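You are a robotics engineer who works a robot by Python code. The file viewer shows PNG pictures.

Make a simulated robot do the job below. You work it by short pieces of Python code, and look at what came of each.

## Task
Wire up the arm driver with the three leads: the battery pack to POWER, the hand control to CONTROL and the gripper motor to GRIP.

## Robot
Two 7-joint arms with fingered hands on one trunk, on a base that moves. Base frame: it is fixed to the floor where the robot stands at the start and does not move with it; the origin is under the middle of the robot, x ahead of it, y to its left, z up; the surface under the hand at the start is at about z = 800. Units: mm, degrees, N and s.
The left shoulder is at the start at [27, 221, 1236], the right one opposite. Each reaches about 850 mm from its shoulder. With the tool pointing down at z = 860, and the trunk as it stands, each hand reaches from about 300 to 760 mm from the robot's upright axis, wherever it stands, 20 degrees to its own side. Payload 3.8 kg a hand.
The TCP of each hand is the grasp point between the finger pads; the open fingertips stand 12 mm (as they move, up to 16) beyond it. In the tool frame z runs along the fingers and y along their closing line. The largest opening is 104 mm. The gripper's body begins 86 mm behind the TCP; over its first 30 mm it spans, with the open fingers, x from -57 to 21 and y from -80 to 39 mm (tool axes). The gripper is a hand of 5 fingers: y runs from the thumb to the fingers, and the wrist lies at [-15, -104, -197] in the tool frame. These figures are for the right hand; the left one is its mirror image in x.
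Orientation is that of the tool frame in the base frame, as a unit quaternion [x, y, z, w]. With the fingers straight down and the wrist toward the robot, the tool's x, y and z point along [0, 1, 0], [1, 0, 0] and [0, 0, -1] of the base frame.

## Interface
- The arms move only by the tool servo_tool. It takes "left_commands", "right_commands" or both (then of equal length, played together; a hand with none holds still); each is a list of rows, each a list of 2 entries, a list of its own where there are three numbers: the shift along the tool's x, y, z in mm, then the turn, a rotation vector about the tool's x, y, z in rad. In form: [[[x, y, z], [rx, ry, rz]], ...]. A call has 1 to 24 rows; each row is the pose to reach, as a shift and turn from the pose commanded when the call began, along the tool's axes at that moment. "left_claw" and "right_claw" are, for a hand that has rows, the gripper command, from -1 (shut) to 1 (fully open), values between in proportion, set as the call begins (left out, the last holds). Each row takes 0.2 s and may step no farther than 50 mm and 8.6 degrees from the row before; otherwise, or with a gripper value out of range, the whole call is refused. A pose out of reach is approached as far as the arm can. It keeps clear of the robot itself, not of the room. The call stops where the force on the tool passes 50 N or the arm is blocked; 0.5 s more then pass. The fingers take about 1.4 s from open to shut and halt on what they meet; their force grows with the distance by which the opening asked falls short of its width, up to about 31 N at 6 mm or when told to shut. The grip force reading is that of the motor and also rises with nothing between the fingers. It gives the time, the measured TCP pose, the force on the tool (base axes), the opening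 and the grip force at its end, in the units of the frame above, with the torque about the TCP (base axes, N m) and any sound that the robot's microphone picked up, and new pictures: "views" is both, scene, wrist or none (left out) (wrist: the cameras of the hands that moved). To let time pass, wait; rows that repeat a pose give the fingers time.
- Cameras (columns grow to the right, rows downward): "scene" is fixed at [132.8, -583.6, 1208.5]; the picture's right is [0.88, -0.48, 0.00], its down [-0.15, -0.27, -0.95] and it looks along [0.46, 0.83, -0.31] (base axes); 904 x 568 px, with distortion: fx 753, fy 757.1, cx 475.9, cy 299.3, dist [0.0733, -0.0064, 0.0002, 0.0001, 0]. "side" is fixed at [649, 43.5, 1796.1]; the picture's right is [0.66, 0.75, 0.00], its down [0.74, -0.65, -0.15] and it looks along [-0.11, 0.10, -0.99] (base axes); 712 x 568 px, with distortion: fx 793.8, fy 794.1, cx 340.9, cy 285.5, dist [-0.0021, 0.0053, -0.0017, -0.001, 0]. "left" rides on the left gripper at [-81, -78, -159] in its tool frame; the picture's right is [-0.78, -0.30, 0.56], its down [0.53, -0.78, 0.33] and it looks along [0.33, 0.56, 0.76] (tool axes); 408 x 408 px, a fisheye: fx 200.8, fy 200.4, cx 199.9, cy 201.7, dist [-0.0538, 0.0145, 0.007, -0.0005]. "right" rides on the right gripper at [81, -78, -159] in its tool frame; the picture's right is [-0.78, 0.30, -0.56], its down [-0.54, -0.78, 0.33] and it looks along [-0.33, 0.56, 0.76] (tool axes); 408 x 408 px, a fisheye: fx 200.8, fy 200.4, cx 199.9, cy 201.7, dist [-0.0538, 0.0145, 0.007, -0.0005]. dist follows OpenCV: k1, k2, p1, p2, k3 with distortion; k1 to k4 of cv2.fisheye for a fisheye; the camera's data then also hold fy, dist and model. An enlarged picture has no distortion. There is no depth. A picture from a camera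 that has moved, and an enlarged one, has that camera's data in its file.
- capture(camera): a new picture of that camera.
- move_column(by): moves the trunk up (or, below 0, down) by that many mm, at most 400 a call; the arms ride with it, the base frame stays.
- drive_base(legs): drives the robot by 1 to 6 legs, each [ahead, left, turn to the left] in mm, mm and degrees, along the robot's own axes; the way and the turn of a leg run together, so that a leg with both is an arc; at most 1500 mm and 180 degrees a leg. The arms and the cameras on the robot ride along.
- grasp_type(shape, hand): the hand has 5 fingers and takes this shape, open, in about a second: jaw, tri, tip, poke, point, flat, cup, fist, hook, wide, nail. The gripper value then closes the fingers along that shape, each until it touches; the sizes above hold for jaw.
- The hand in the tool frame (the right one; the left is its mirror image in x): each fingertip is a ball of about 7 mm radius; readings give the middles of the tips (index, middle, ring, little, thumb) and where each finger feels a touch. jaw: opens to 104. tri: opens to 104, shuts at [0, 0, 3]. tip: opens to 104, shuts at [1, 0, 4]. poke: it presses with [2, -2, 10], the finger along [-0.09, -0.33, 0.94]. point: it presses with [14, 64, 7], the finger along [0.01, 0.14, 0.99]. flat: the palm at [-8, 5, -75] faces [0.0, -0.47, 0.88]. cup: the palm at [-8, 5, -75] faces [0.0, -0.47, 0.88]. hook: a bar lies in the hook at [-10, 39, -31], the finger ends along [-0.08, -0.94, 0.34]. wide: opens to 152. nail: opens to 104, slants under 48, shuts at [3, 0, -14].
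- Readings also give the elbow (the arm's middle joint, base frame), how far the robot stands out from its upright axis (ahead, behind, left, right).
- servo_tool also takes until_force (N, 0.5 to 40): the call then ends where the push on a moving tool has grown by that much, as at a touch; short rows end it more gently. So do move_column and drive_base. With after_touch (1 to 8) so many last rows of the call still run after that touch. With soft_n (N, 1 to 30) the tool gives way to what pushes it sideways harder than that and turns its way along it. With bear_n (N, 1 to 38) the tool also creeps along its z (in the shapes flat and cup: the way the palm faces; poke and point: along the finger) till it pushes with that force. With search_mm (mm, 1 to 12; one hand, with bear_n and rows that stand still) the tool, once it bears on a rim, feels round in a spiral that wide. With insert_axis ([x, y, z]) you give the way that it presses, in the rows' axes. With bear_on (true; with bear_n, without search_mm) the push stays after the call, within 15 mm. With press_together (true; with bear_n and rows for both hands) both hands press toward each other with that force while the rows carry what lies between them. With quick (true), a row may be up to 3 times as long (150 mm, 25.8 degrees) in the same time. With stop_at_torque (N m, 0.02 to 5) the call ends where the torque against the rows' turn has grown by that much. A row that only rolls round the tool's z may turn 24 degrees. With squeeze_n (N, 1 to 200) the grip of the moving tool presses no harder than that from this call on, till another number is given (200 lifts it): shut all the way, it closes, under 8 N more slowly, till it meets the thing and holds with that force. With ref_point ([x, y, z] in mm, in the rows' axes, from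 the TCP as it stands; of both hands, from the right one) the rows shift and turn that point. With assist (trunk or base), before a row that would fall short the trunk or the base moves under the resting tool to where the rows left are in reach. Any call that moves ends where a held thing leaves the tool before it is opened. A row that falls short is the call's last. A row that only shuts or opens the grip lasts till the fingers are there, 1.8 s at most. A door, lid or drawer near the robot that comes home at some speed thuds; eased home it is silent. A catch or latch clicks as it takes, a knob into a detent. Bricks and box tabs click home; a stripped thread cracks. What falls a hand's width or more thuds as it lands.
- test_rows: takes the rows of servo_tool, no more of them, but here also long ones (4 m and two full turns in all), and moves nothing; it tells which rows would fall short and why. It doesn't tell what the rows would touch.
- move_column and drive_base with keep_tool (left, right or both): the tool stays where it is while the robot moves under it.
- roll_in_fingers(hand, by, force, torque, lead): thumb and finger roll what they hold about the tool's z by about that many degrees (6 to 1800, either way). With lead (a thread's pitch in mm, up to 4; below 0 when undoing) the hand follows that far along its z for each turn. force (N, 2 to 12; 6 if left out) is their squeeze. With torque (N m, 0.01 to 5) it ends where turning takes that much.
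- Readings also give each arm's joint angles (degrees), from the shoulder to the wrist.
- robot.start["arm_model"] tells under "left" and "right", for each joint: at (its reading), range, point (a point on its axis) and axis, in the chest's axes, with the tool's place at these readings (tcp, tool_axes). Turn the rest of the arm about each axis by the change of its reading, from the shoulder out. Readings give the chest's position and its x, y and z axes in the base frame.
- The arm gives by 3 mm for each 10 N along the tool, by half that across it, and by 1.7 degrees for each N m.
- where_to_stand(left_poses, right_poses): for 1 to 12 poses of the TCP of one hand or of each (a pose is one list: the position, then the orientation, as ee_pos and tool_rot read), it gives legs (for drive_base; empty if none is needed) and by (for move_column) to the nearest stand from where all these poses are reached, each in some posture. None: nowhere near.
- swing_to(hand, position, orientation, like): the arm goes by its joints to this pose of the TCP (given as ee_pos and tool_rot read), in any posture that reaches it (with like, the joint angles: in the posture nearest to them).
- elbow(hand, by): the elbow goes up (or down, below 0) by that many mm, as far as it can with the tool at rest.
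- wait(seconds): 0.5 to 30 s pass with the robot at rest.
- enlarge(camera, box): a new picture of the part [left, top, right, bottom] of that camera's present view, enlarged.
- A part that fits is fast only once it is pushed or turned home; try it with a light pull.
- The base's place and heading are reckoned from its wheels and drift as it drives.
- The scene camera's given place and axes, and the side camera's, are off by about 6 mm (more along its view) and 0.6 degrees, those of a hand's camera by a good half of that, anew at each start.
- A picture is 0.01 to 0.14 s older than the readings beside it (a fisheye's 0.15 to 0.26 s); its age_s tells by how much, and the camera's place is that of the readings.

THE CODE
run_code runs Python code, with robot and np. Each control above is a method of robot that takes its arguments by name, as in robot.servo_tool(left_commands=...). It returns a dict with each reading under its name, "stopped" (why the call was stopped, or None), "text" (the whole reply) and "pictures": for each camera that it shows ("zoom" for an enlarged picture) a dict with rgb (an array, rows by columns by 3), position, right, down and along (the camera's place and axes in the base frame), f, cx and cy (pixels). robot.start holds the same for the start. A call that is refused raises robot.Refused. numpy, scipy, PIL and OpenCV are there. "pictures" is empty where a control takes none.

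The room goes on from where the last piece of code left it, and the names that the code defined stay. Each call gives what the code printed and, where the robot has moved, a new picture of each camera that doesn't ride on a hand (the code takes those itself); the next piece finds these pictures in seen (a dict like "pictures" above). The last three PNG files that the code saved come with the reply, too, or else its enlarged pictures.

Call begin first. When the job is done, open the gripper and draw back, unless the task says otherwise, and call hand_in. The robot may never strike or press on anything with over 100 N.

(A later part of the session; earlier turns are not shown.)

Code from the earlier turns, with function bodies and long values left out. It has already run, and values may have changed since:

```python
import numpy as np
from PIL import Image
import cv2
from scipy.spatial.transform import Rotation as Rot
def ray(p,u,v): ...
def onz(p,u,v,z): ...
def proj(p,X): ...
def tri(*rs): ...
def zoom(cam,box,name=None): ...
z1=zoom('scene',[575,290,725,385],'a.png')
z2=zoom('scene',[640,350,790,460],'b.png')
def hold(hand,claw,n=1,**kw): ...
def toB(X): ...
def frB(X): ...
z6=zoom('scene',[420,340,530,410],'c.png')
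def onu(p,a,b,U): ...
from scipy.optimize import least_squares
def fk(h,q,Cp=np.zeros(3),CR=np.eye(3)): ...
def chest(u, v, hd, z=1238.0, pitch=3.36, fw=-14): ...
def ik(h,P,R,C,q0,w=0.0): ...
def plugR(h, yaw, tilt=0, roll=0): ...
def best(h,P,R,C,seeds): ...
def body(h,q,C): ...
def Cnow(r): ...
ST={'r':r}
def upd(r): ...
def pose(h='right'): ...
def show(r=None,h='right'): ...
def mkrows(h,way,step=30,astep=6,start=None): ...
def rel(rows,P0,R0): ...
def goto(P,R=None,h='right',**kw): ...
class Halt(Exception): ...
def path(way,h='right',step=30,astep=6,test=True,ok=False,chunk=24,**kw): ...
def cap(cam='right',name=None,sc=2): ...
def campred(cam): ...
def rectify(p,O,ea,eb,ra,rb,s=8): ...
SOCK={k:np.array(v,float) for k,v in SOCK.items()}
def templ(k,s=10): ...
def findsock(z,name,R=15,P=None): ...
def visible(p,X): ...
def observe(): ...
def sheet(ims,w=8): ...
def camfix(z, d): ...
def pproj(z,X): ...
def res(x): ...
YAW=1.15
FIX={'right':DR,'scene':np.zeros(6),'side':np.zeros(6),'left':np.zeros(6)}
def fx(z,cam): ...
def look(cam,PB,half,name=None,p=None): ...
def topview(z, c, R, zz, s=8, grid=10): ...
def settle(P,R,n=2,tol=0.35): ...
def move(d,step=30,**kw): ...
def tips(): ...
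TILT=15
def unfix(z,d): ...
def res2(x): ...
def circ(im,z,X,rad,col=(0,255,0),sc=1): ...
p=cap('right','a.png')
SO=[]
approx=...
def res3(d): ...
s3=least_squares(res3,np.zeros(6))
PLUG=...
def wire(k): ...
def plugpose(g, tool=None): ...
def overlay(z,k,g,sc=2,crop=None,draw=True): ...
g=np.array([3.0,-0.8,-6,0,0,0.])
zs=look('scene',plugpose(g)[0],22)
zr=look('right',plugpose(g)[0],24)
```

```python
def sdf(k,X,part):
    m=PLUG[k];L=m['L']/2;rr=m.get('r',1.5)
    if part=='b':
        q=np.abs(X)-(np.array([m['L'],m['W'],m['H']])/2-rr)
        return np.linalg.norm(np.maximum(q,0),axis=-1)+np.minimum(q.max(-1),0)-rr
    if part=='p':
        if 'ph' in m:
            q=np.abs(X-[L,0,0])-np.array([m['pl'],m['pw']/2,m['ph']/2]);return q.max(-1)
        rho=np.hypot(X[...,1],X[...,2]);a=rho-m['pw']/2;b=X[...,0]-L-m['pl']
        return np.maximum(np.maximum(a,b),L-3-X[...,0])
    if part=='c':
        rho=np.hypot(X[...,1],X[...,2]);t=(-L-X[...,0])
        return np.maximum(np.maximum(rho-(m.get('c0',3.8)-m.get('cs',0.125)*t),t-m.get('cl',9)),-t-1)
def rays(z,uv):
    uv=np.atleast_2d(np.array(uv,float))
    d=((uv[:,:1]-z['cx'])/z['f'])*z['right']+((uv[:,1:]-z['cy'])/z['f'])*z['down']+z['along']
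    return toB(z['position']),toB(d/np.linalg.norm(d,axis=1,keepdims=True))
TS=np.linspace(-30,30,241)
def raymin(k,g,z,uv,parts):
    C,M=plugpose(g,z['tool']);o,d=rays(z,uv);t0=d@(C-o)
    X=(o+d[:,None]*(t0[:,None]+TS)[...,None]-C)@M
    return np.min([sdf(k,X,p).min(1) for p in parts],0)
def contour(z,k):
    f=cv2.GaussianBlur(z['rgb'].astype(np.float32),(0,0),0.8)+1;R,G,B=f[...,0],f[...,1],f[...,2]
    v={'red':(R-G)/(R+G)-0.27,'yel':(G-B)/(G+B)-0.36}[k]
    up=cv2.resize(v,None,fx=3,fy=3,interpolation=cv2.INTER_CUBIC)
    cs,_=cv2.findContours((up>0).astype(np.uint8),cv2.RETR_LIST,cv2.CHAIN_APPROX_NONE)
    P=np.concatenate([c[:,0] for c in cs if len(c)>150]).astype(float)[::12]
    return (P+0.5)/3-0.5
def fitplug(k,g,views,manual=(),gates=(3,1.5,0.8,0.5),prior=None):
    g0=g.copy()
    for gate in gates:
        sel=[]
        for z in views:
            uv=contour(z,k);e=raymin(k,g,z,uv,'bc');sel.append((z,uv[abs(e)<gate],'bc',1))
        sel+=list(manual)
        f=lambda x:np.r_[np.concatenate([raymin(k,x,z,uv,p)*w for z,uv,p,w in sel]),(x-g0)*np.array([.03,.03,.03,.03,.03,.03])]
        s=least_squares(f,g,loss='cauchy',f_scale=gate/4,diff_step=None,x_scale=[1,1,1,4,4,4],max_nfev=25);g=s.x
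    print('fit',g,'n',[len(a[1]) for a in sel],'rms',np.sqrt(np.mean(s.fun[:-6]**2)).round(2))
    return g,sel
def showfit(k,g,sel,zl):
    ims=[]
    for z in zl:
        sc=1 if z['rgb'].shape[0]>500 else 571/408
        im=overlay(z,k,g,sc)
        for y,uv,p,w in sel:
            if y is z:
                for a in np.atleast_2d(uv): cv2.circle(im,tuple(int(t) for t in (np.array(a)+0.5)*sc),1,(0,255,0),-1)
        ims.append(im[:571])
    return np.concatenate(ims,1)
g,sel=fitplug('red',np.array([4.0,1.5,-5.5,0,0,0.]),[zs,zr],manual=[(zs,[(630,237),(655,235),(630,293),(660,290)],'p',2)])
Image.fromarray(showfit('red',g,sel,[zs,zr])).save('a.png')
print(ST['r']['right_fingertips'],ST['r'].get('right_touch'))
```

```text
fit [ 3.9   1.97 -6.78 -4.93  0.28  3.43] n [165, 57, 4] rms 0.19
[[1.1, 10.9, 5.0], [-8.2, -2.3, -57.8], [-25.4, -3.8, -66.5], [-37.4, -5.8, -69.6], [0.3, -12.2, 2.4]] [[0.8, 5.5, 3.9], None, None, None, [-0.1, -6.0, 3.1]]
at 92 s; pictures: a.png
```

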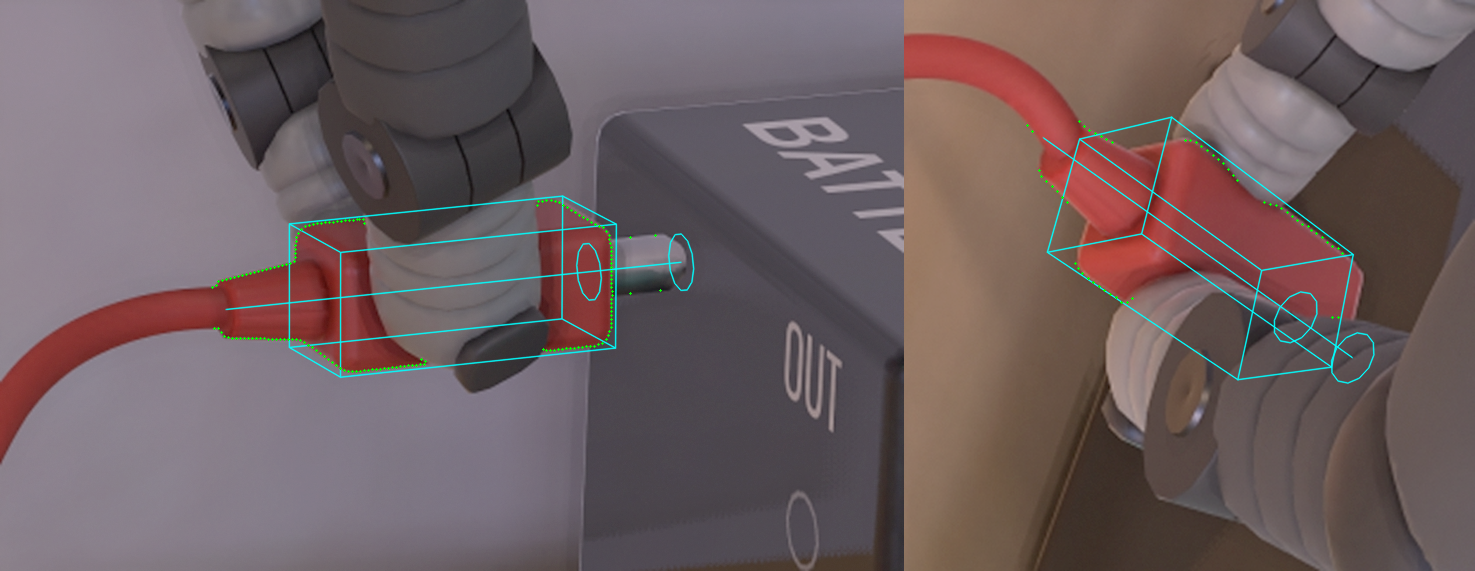

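```python
def shiftz(z,o):
    y=dict(z);sc=z['f']/205;y['cx']=z['cx']+o[0]*sc;y['cy']=z['cy']+o[1]*sc;return y
def fitplug2(k,g,zs,zr,manual=(),gates=(2.5,1.2,0.6,0.4),y0=-0.3,off=(0,0),auto=True):
    g0=g.copy();g0[1]=y0;x=np.r_[g0,off]
    for gate in gates:
        sel=[]
        for z in ([zs,zr] if auto else []):
            if z is None: continue
            uv=contour(z,k);e=raymin(k,x[:6],shiftz(z,x[6:]) if z is zr else z,uv,'bc');sel.append((z,uv[abs(e)<gate],'bc',1))
        sel+=list(manual)
        f=lambda x:np.r_[np.concatenate([raymin(k,x[:6],shiftz(z,x[6:]) if z is zr else z,uv,p)*w for z,uv,p,w in sel]),(x[:6]-g0)*np.array([.03,1,.03,.02,.02,.02]),x[6:]*0.02]
        s=least_squares(f,x,loss='cauchy',f_scale=gate/3,x_scale=[1,1,1,4,4,4,1,1],max_nfev=25);x=s.x
    print('fit',x,'n',[len(a[1]) for a in sel],'rms',np.sqrt(np.mean(s.fun[:-8]**2)).round(2))
    zr2=shiftz(zr,x[6:]);sel=[(zr2 if z is zr else z,a,b,c) for z,a,b,c in sel]
    return x[:6],x[6:],showfit(k,x[:6],sel,[z for z in (zs,zr2) if z is not None])
g,off,im=fitplug2('red',np.array([3,0,-6,-4,0,2.]),zs,zr,manual=[(zs,[(630,237),(655,235),(630,293),(660,290)],'p',2)],off=(2.5,-0.5))
Image.fromarray(im).save('a.png')
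def toolfor(k,g,tip,yaw=YAW,pitch=0,roll=0):
    M=Rot.from_euler('xyz',[roll,pitch,yaw],degrees=True).as_matrix()
    N=M@Rot.from_euler('xyz',g[3:6],degrees=True).as_matrix().T
    C=np.array(tip,float)-M@[PLUG[k]['L']/2+PLUG[k]['pl'],0,0]
    return C-N@g[:3],N@plugR('right',0,TILT)
def tipnow(k,g,tool=None):
    C,M=plugpose(g,tool);return C+M@[PLUG[k]['L']/2+PLUG[k]['pl'],0,0],Rot.from_matrix(M).as_euler('xyz',degrees=True)
print(tipnow('red',g),SOCK['OUT'])
```

```text
fit [ 3.43  0.8  -6.35 -5.33  0.31  3.48  1.98  0.48] n [156, 88, 4] rms 0.15
(array([671.96, 447.82, 857.88]), array([-5.14,  0.6 ,  4.57])) [685.17 447.63 829.73]
at 92 s; pictures: a.png
```

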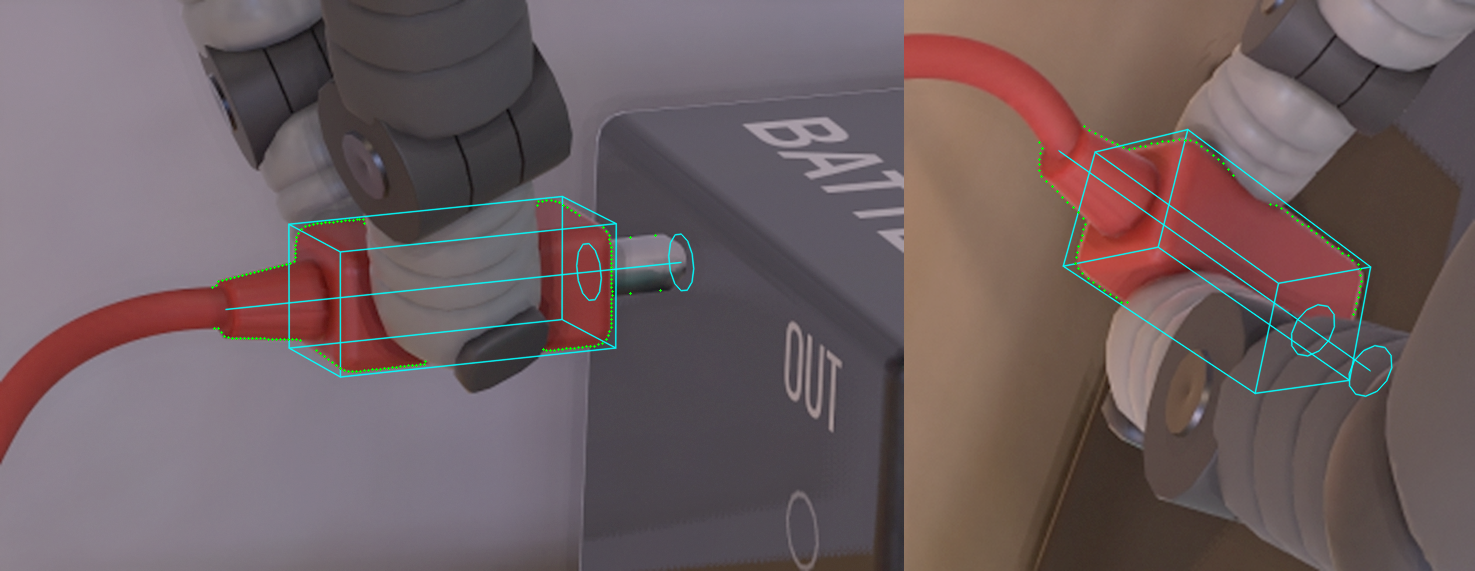

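```python
NV=np.array([np.cos(np.radians(YAW)),np.sin(np.radians(YAW)),0])
P,R=toolfor('red',g,SOCK['OUT']-5*NV,roll=-3);print(P)
goto(P-[6,0,0],R,step=8);goto(P,R,step=3);upd(robot.wait(seconds=0.5));show();print(tipnow('red',g))
def sockcheck(p=None):
    p=p or cap('right');out=[]
    for n,X in SOCK.items():
        if not visible(fx(p,'right'),X) or np.linalg.norm(X-pose()[0])>130: continue
        z=look('right',X,22,None,p);Y,uv,sc,im=findsock(z,n)
        if sc>0.6: out.append((n,z,uv));print(n,(Y-X).round(2),round(sc,2))
    return out
p=cap('right');so=sockcheck(p)
zs=look('scene',plugpose(g)[0]+[6,0,0],22);zr=look('right',plugpose(g)[0],24,None,p)
g2,off,im=fitplug2('red',g,zs,zr,off=off)
Image.fromarray(im).save('a.png');print(tipnow('red',g2))
Image.fromarray(p['rgb']).resize((816,816),Image.LANCZOS).save('b.png')
```

```text
[653.19 446.14 836.04]
t 94.8 P [652.  445.7 835.4] F [0.  0.2 0.1] open 7.9 gf 10.0 q [  76.   10. -102.   59.   70.  -28.   -5.] stop None
(array([679.03, 447.05, 829.07]), array([-3.01,  0.06,  1.11]))
CHARGE [ 0.  -0.8  0. ] 0.71
POWER [ 0.  -0.8  0.3] 0.67
CONTROL [ 0.  -0.7  0.4] 0.78
fit [ 1.97 -1.51 -5.77 -5.14  1.67  6.43  0.36 -1.5 ] n [159, 89] rms 0.13
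(array([677.41, 446.02, 829.05]), array([-2.84,  1.29,  4.12]))
at 95 s; pictures: scene, side, a.png, b.png
```

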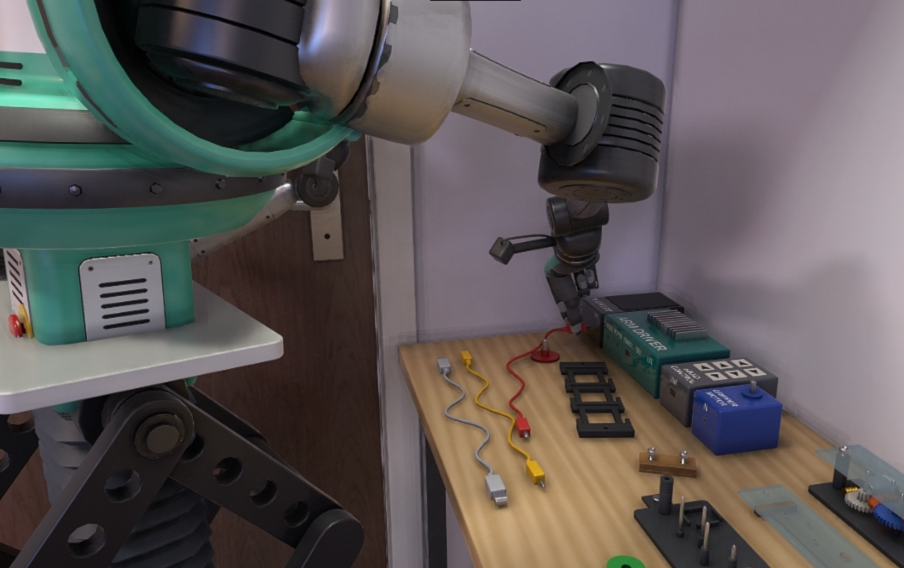

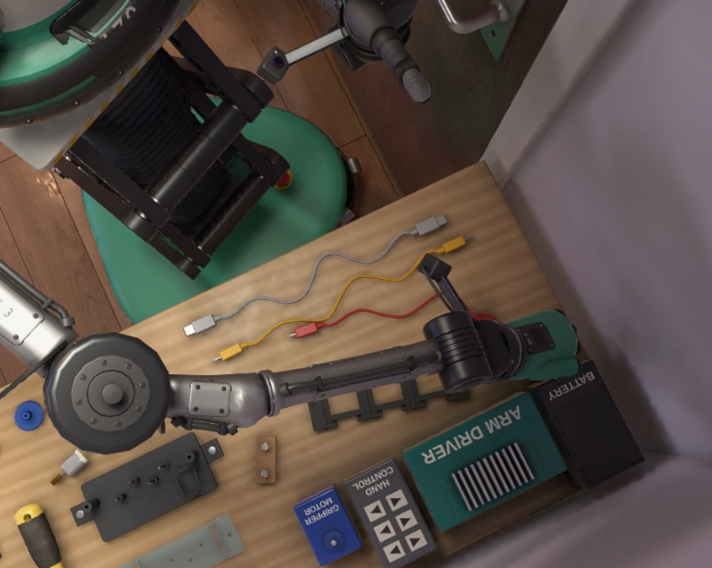

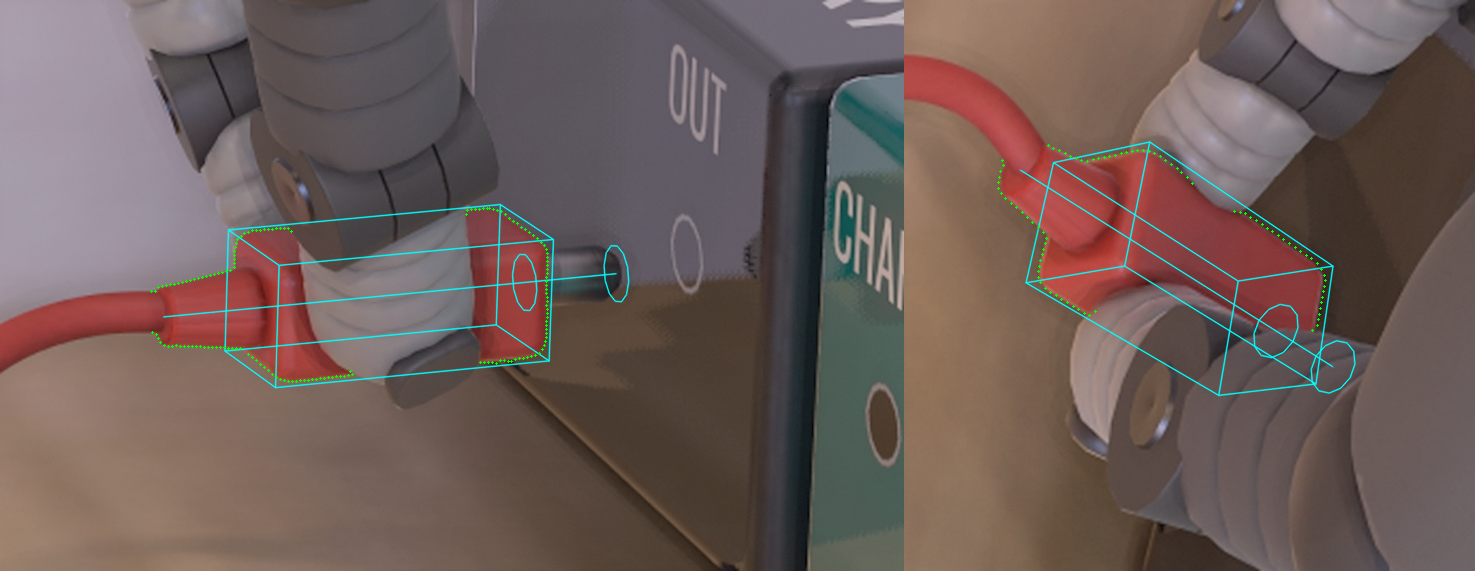

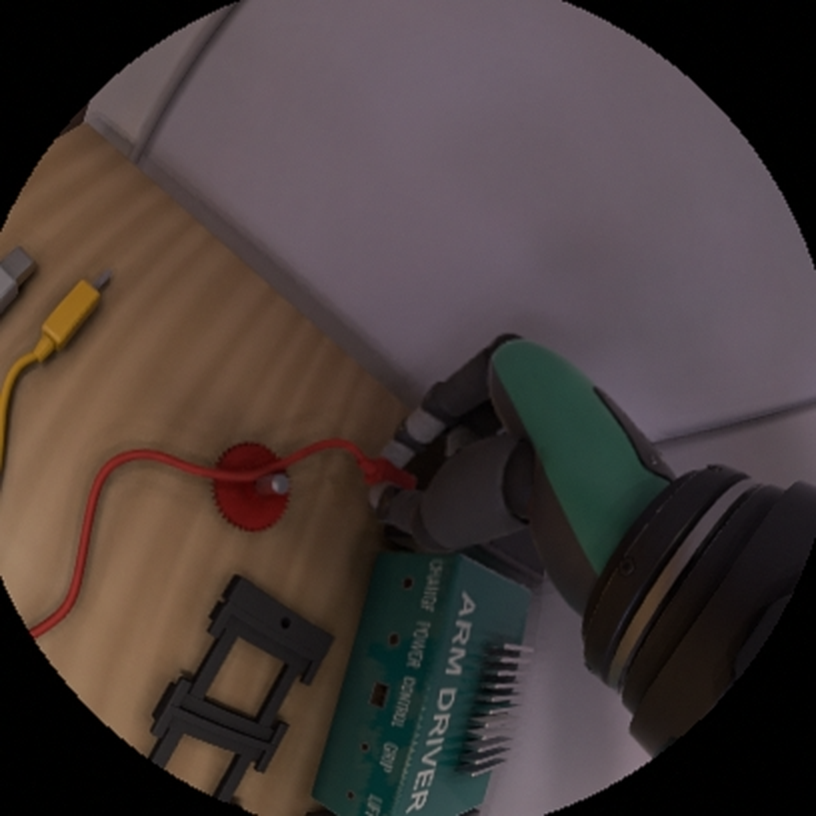

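```python
def register(z,so):
    # shift the camera sideways so that the seen sockets fall on their known places
    if not so: return z
    def f(d):
        out=[]
        for n,y,uv in so:
            y=dict(y);y['position']=y['position']+d;e,dd=pproj(y,frB(SOCK[n]));out+=list((e-uv)*dd/y['f'])
        return np.r_[out,d*0.25]
    s=least_squares(f,np.zeros(3));z=dict(z);z['position']=z['position']+s.x;print('reg',toB(s.x));return z
def fit3(k,g,zs,zr,manual=(),auto=True,gates=(2.5,1.2,0.6,0.4)):
    # hand view may slide only a little
    g0=g.copy();x=np.r_[g0,0,0]
    for gate in gates:
        sel=[]
        for z in ([zs,zr] if auto else []):
            uv=contour(z,k);e=raymin(k,x[:6],shiftz(z,x[6:]) if z is zr else z,uv,'bc');sel.append((z,uv[abs(e)<gate],'bc',1))
        sel+=list(manual)
        def f(x):
            e=np.concatenate([raymin(k,x[:6],shiftz(z,x[6:]) if z is zr else z,uv,p)*w for z,uv,p,w in sel]);c=gate/3
            e=np.sign(e)*c*np.sqrt(np.log1p((e/c)**2))
            return np.r_[e,(x[:6]-g0)*np.array([.03,.1,.03,.02,.02,.02]),x[6:]*0.5]
        s=least_squares(f,x,x_scale=[1,1,1,4,4,4,1,1],max_nfev=25);x=s.x
    print('fit',x,'n',[len(a[1]) for a in sel],'rms',np.sqrt(np.mean(s.fun[:-8]**2)).round(2))
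    zr2=shiftz(zr,x[6:]);sel=[(zr2 if z is zr else z,a,b,c) for z,a,b,c in sel]
    return x[:6],showfit(k,x[:6],sel,[zs,zr2])
zr2=register(zr,so)
g3,im=fit3('red',np.array([3,0.5,-6,-5,1,6.]),zs,zr2);print(tipnow('red',g3),SOCK['OUT'])
Image.fromarray(im).save('a.png');print(ST['r']['right_fingertips'],ST['r'].get('right_touch'))
```

```text
reg [-0.17  0.77 -0.09]
fit [ 2.79  0.91 -6.81 -4.75  1.45  6.26 -0.08 -0.64] n [160, 88] rms 0.1
(array([678.34, 448.37, 828.2 ]), array([-2.45,  1.08,  3.94])) [685.17 447.63 829.73]
[[0.9, 11.1, 3.6], [-8.2, -2.3, -57.8], [-25.4, -3.8, -66.5], [-37.4, -5.8, -69.6], [-0.9, -11.9, 2.6]] [[1.8, 6.1, 4.5], None, None, None, [1.0, -6.9, 3.1]]
at 95 s; pictures: a.png
```

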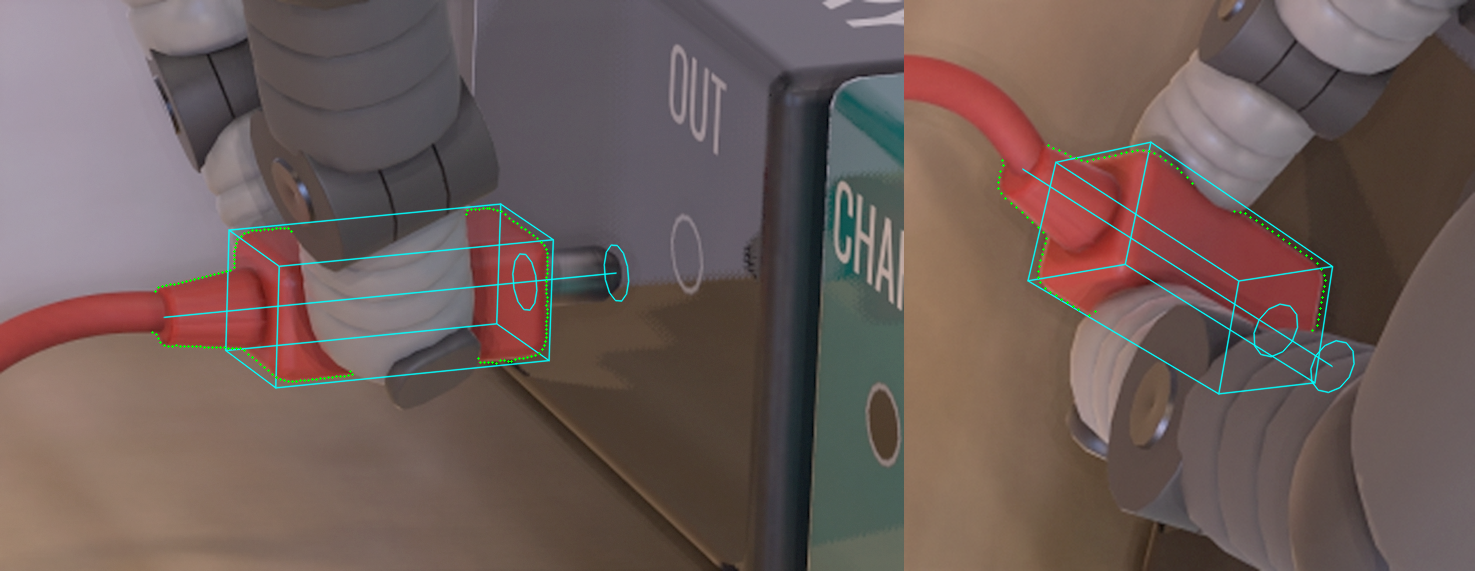

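```python
def measure(k,g,name='a.png'):
    upd(robot.wait(seconds=0.5));p=cap('right');so=sockcheck(p)
    C=plugpose(g)[0]
    zs=look('scene',C+[6,0,0],22);zr=register(look('right',C,24,None,p),so)
    g,im=fit3(k,g,zs,zr);Image.fromarray(im).save(name);return g
def report(k,g,sock):
    t,a=tipnow(k,g);d=t-SOCK[sock];print('tip-hole: along %.2f left %.2f up %.2f'%(d@NV,d@np.cross([0,0,1],NV),d[2]),'roll,pitch,yaw',a-[0,0,YAW])
g=g3
P,R=toolfor('red',g,SOCK['OUT']-2.5*NV,roll=-2.5);goto(P,R,step=3);show()
g=measure('red',g);report('red',g,'OUT')
```

```text
t 95.6 P [656.7 446.  836.5] F [-0.3 -0.1  0.8] open 7.4 gf 9.9 q [  76.   10. -102.   60.   64.  -29.    3.] stop None
CHARGE [ 0.  -0.3  1.1] 0.67
POWER [0.  0.  1.4] 0.64
CONTROL [0.  0.3 1.5] 0.73
reg [-1.06  0.03 -0.42]
fit [ 2.54  0.66 -6.55 -3.49  0.92  3.22  0.01 -0.42] n [162, 83] rms 0.09
tip-hole: along -2.16 left -1.52 up 0.95 roll,pitch,yaw [-1.02 -0.36 -2.98]
at 96 s; pictures: scene, side, a.png
```

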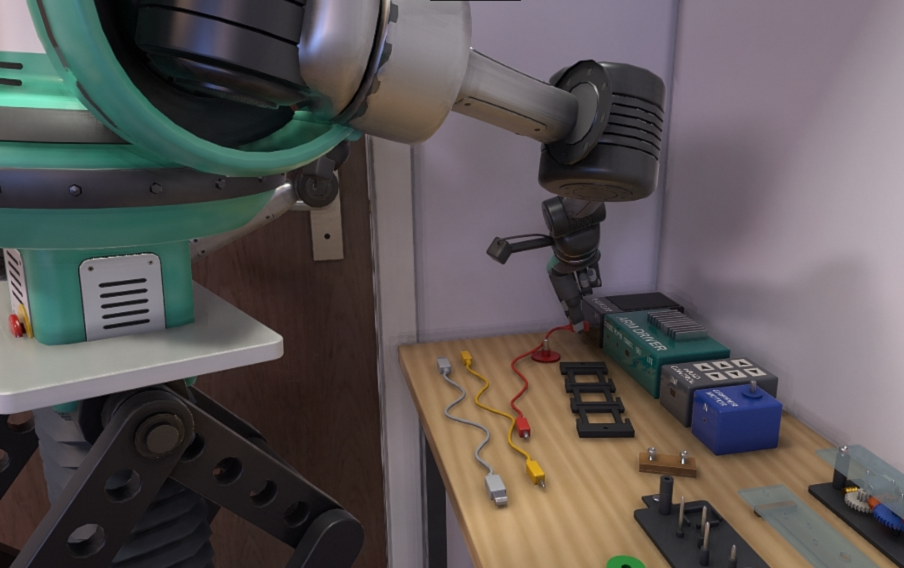

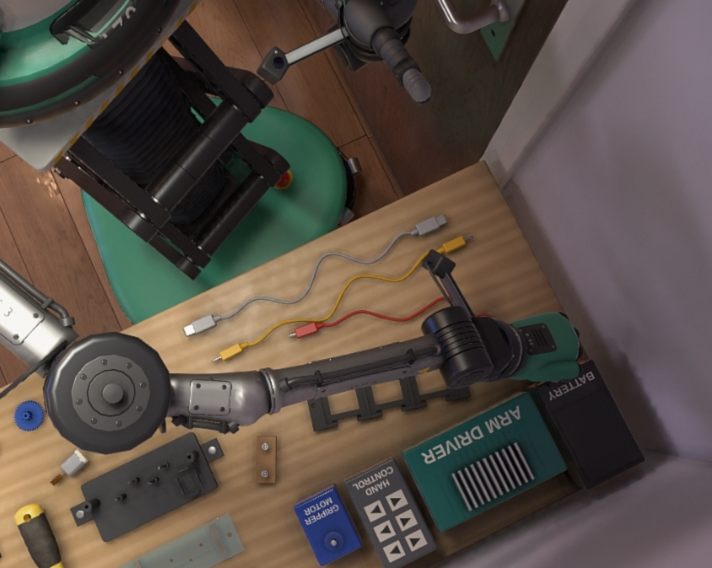

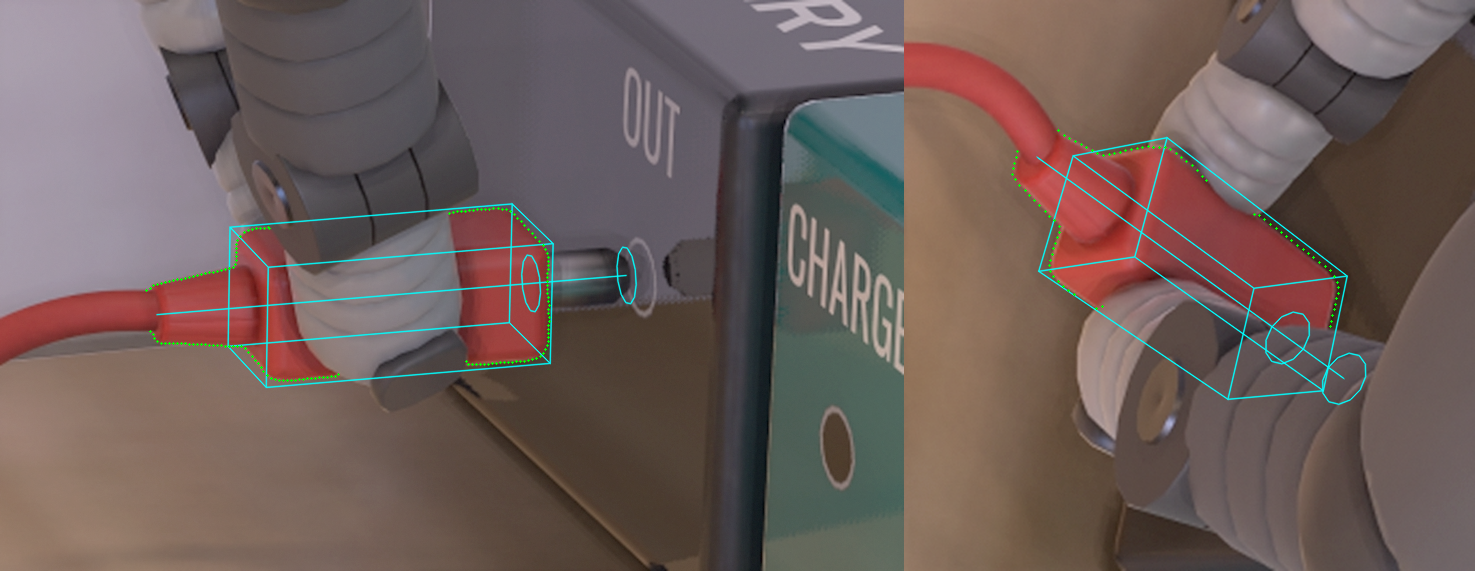

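```python
P,R=toolfor('red',g,SOCK['OUT']-2.0*NV,yaw=YAW-1.5,roll=-1);goto(P,R,step=3);show()
g=measure('red',g);report('red',g,'OUT')
```

```text
t 96.9 P [658.  447.5 836.2] F [ 0.1 -0.3 -0.3] open 7.3 gf 9.5 q [  76.    9. -102.   59.   66.  -28.   -1.] stop None
CHARGE [ 0.  -0.4  0.8] 0.7
POWER [ 0.  -0.3  1. ] 0.67
CONTROL [ 0.  -0.1  0.9] 0.77
reg [-0.61  0.27 -0.37]
fit [ 1.62  0.26 -6.96 -3.52  0.92  3.    0.06 -0.57] n [161, 83] rms 0.1
tip-hole: along -1.85 left -0.11 up -0.49 roll,pitch,yaw [-1.02 -0.34 -1.8 ]
at 97 s; pictures: scene, side, a.png
```

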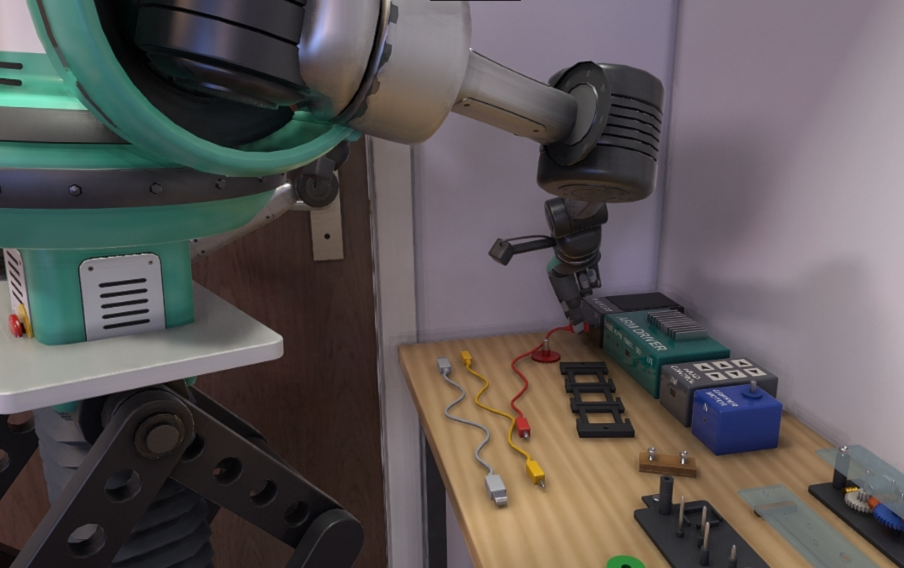

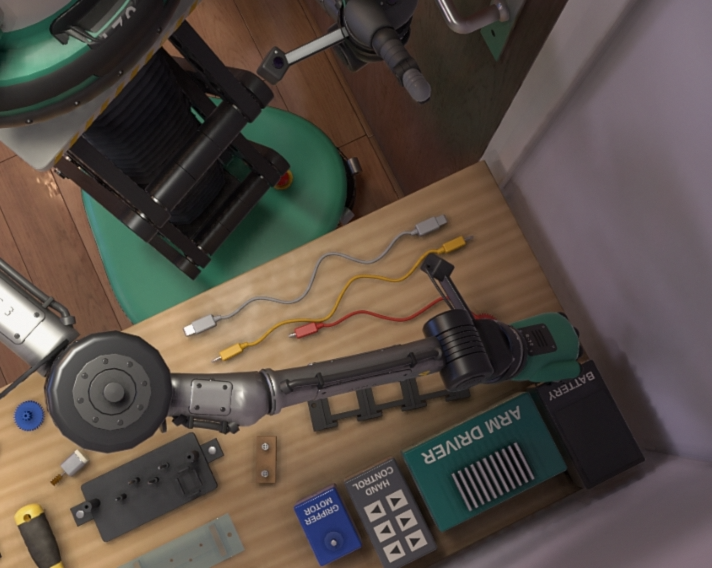

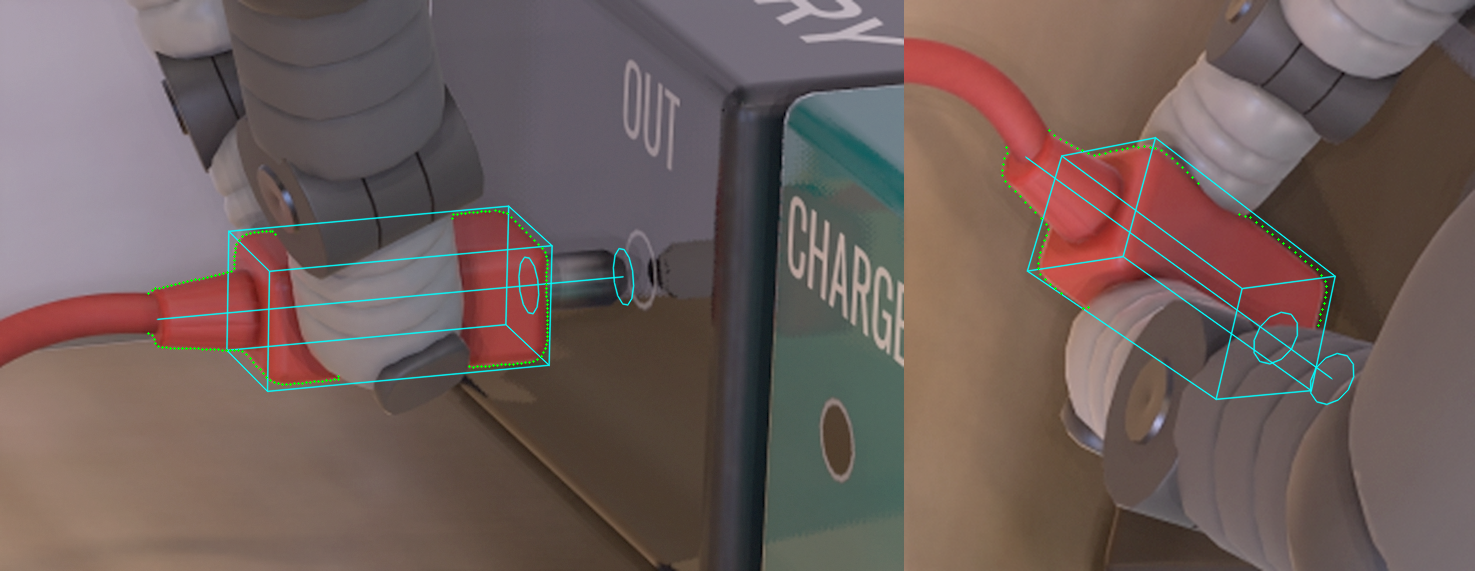

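```python
def snd(r):
    for l in r['text'].split('\n'):
        if any(w in l.lower() for w in ['sound','click','heard','thud','leant','slid','left the']): print('>>',l)
def push(d,f,step=0.7,extra=(0,0,0)):
    P0=pose()[0]
    r=move(NV*d+np.array(extra,float),step=step,until_force=f,ok=True,test=False);snd(r)
    print('went',(pose()[0]-P0).round(1),'F',toB(r['right_wrist_force']).round(1),'T',toB(r['right_torque']),'gf',r['right_grasp_force'],'open',r['right_opening'])
    return r
r=push(6,4,extra=(0,0,0.4))
g=measure('red',g);report('red',g,'OUT');show()
```

```text
went [ 4.6 -1.2  0.8] F [-3.2  0.9  0. ] T [0.03 0.04 0.05] gf 12.4 open 6.3
CHARGE [ 0.  -0.8  1.1] 0.7
POWER [ 0.  -0.7  1.5] 0.67
CONTROL [ 0.  -0.7  1.5] 0.78
reg [-0.41  0.75 -0.98]
fit [ 0.87  1.25 -7.13 -3.96  1.36  2.99 -0.09 -0.71] n [162, 78] rms 0.1
tip-hole: along 2.02 left -0.13 up -0.02 roll,pitch,yaw [-1.46  0.09 -1.78]
t 100.3 P [662.6 446.3 836.8] F [-2.   1.3  0.3] open 6.9 gf 14.5 q [  76.    9. -102.   57.   68.  -28.   -4.] stop None
at 100 s; pictures: scene, side, a.png
```

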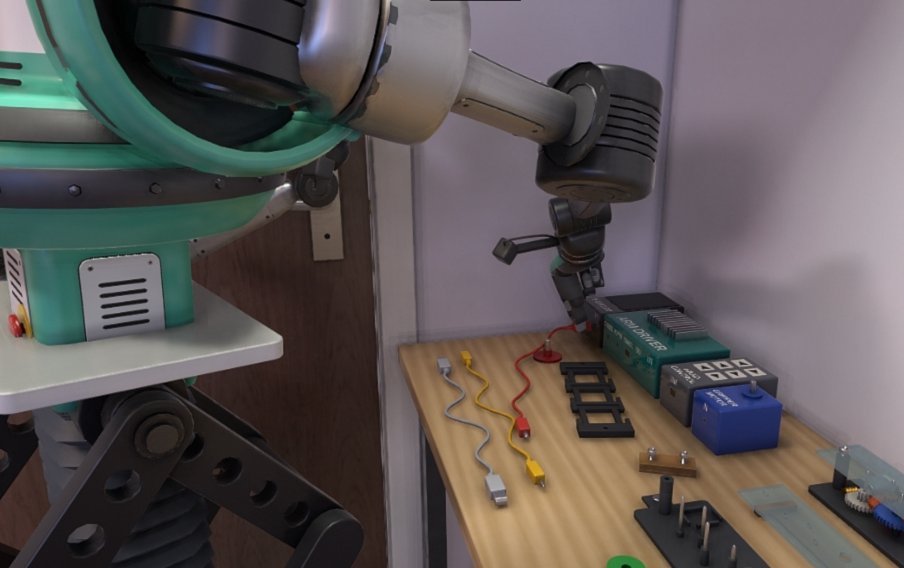

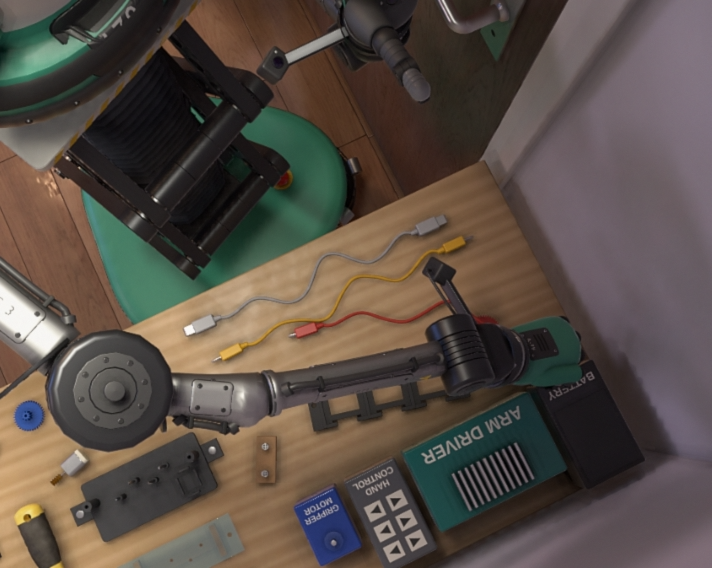

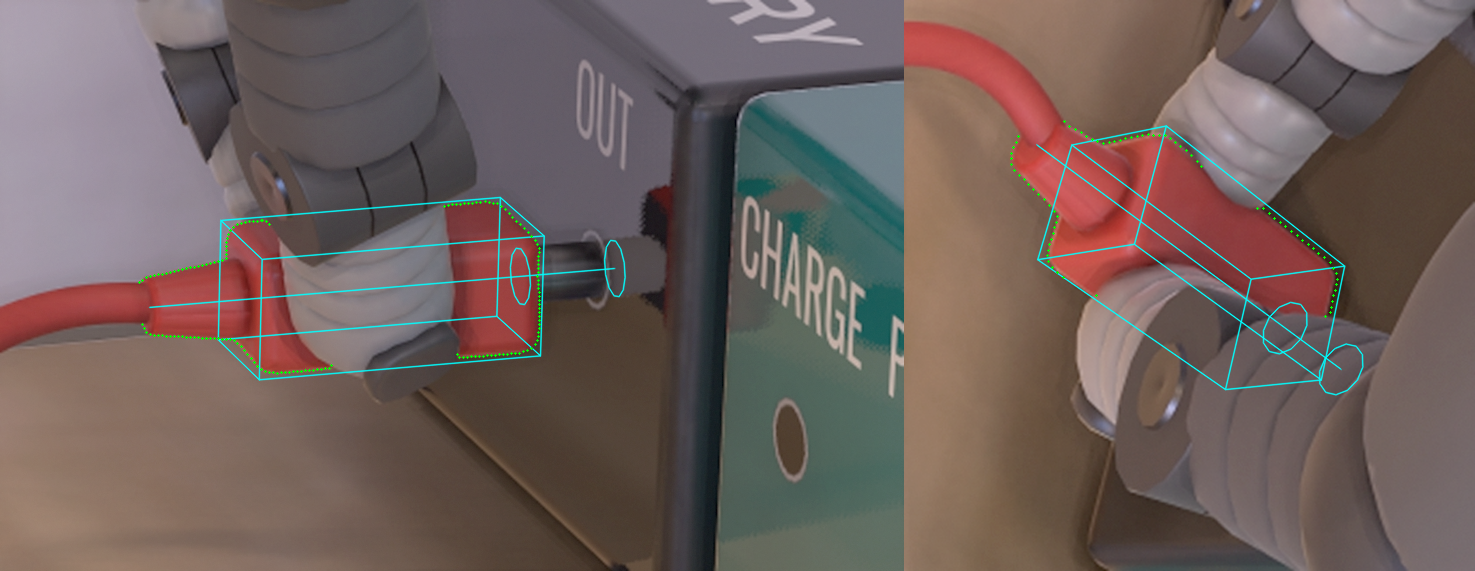

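```python
r=push(10,9,extra=(0,1,0))
g=measure('red',g);report('red',g,'OUT');show()
```

```text
STOPPED stopped in row 14 (right hand): the force on the tool changed by as much as was asked; the commanded pose now lies on the row's line, as far along as the tool got
went [ 0.8  4.1 -0.3] F [-4.6  0.4  0.3] T [0.01 0.01 0.02] gf 21.4 open 5.3
CHARGE [ 0.  -2.4  1.4] 0.68
POWER [ 0.  -2.2  1.7] 0.65
CONTROL [ 0.  -1.9  1.6] 0.73
reg [-0.97  2.16 -0.67]
fit [ 2.21  0.63 -6.8  -4.03 -0.19 -2.44 -0.06 -0.3 ] n [167, 78] rms 0.09
tip-hole: along 3.34 left -0.02 up -0.13 roll,pitch,yaw [-1.3  -0.83 -7.  ]
t 104.2 P [662.8 449.3 836. ] F [-5.  -0.3  0.5] open 5.4 gf 22.0 q [  76.    8. -101.   56.   70.  -28.   -7.] stop None
at 104 s; pictures: scene, side, a.png
```

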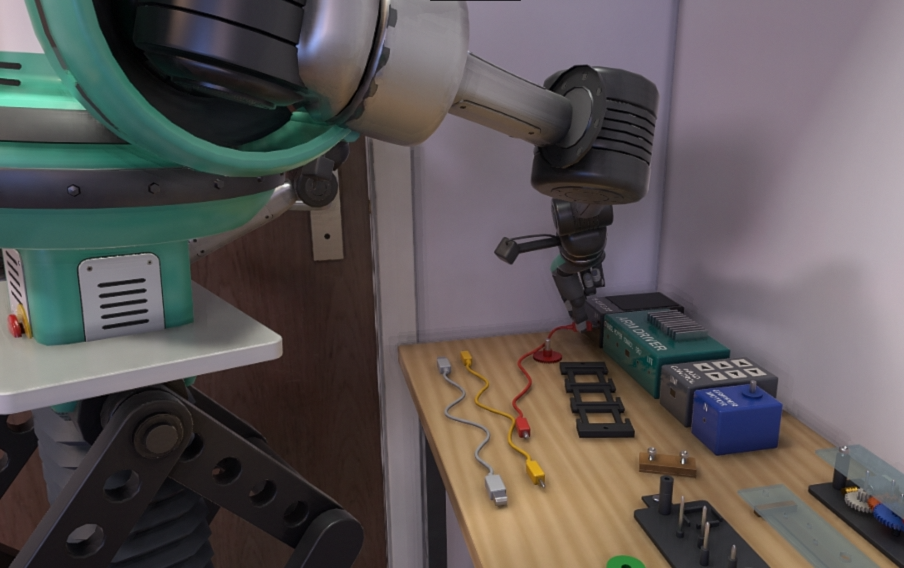

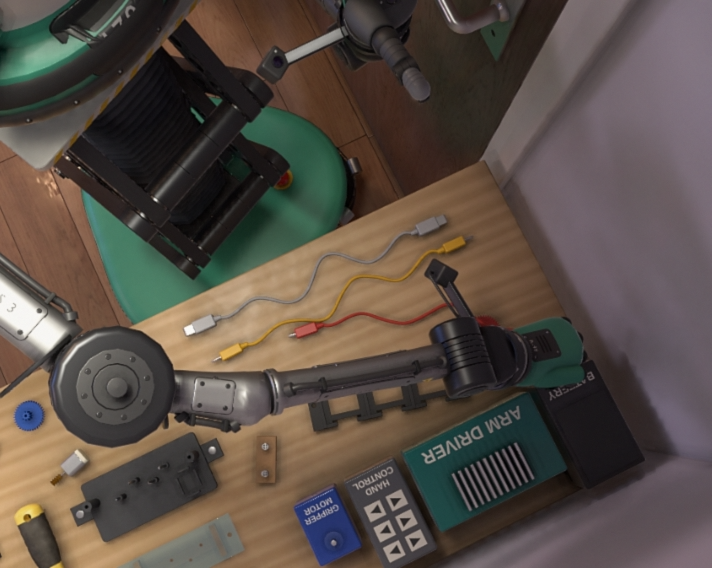

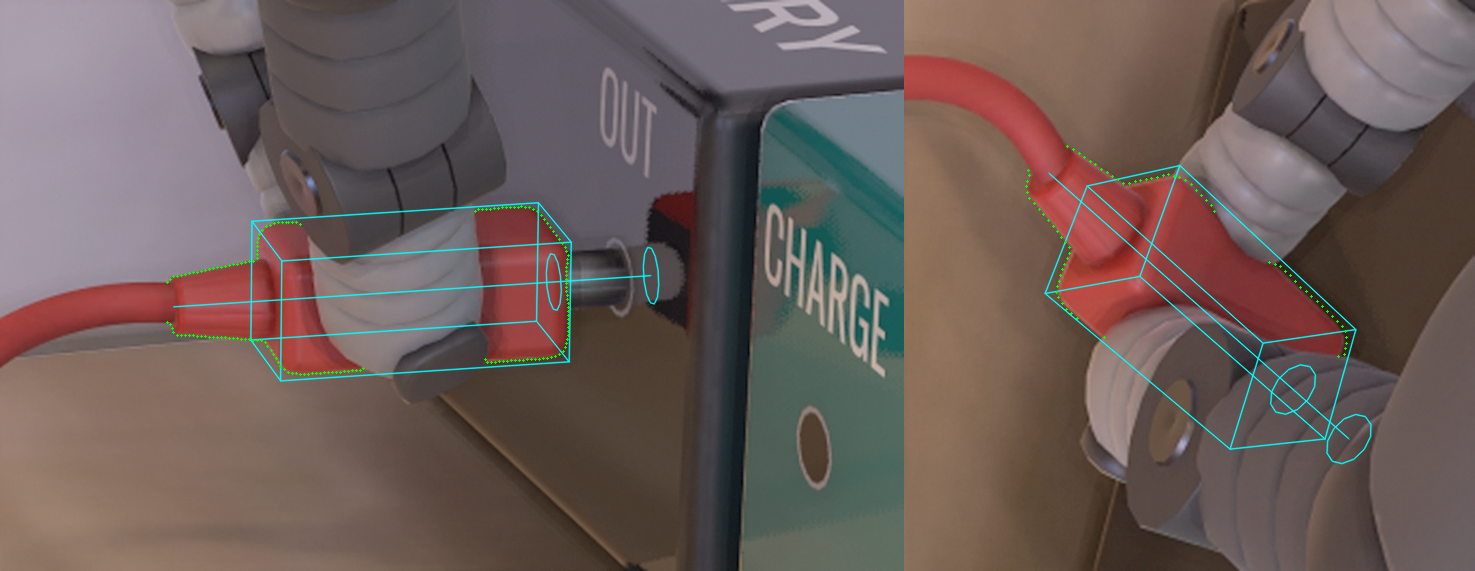

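```python
def nudge(d,n=2,rv=(0,0,0),**kw):
    P,R=pose();row=[(R.T@np.array(d,float)).tolist(),(R.T@np.radians(rv)).tolist()]
    r=upd(robot.servo_tool(right_commands=[row]*n,**kw));snd(r)
    if r['stopped']: print('STOP',r['stopped'])
    return r
def force(r=None):
    r=r or ST['r'];return toB(r.get('right_mean force',r['right_wrist_force']))
def feed(v0,w0,umax,fmax,step=0.8,n=20,gain=0.7):
    for i in range(n):
        P,R=pose();F=force()
        lat=np.array([0,v0-P[1],w0-P[2]])
        if P[0]>=umax or -F[0]>fmax: break
        fw=step if np.linalg.norm(lat)<1.2 else 0.2*step
        r=nudge(NV*fw+np.clip(lat*gain,-1.5,1.5),3)
        print(pose()[0].round(1),force().round(1),r['right_grasp_force'])
        if r['stopped']: break
feed(445.7,836.5,671,13,n=14)
g=measure('red',g);report('red',g,'OUT');show()
```

```text
[662.5 447.9 836.1] [-5.6  0.2  0.2] 22.2
[663.2 445.1 837.2] [-5.7  0.3  0.1] 21.5
[663.7 445.3 836.9] [-6.9  0.3  0.9] 22.0
[663.1 446.7 835.9] [-7.8 -0.2  0.6] 21.5
[663.2 446.8 836.2] [-8.2 -0.5  0.4] 21.9
[664.5 446.  836.5] [-8.4  0.5  0.7] 21.8
[664.6 445.7 836.9] [-8.   1.2  0.6] 21.6
[665.1 446.4 834.9] [-9.4  0.7  0.9] 22.1
[665.2 446.3 837. ] [-9.4  0.9 -0.1] 22.0
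[665.5 446.1 837.1] [-9.6  2.   0.8] 21.7
[667.9 444.4 837.1] [-8.2  2.   0.2] 22.1
>> heard: snap
[668.  444.5 836.8] [-8.   2.6  0.9] 21.7
[668.  446.7 836.6] [-8.1  1.3  1.3] 21.8
[668.  446.8 836.6] [-7.7  1.2  1.1] 22.0
CHARGE [ 0.  -1.   1.7] 0.68
POWER [ 0.  -0.7  2. ] 0.65
CONTROL [ 0.  -0.4  1.9] 0.74
reg [-1.16  0.69 -0.76]
fit [ 1.98 -0.14 -7.13 -5.53  0.74  5.68 -0.06 -0.5 ] n [162, 80] rms 0.1
tip-hole: along 8.35 left -0.11 up -0.09 roll,pitch,yaw [-3.49 -0.32  1.07]
t 114.8 P [668.  446.8 836.6] F [-7.7  1.   1. ] open 5.6 gf 21.8 q [  76.    8. -100.   55.   72.  -28.   -9.] stop None
at 115 s; pictures: scene, side, a.png
```

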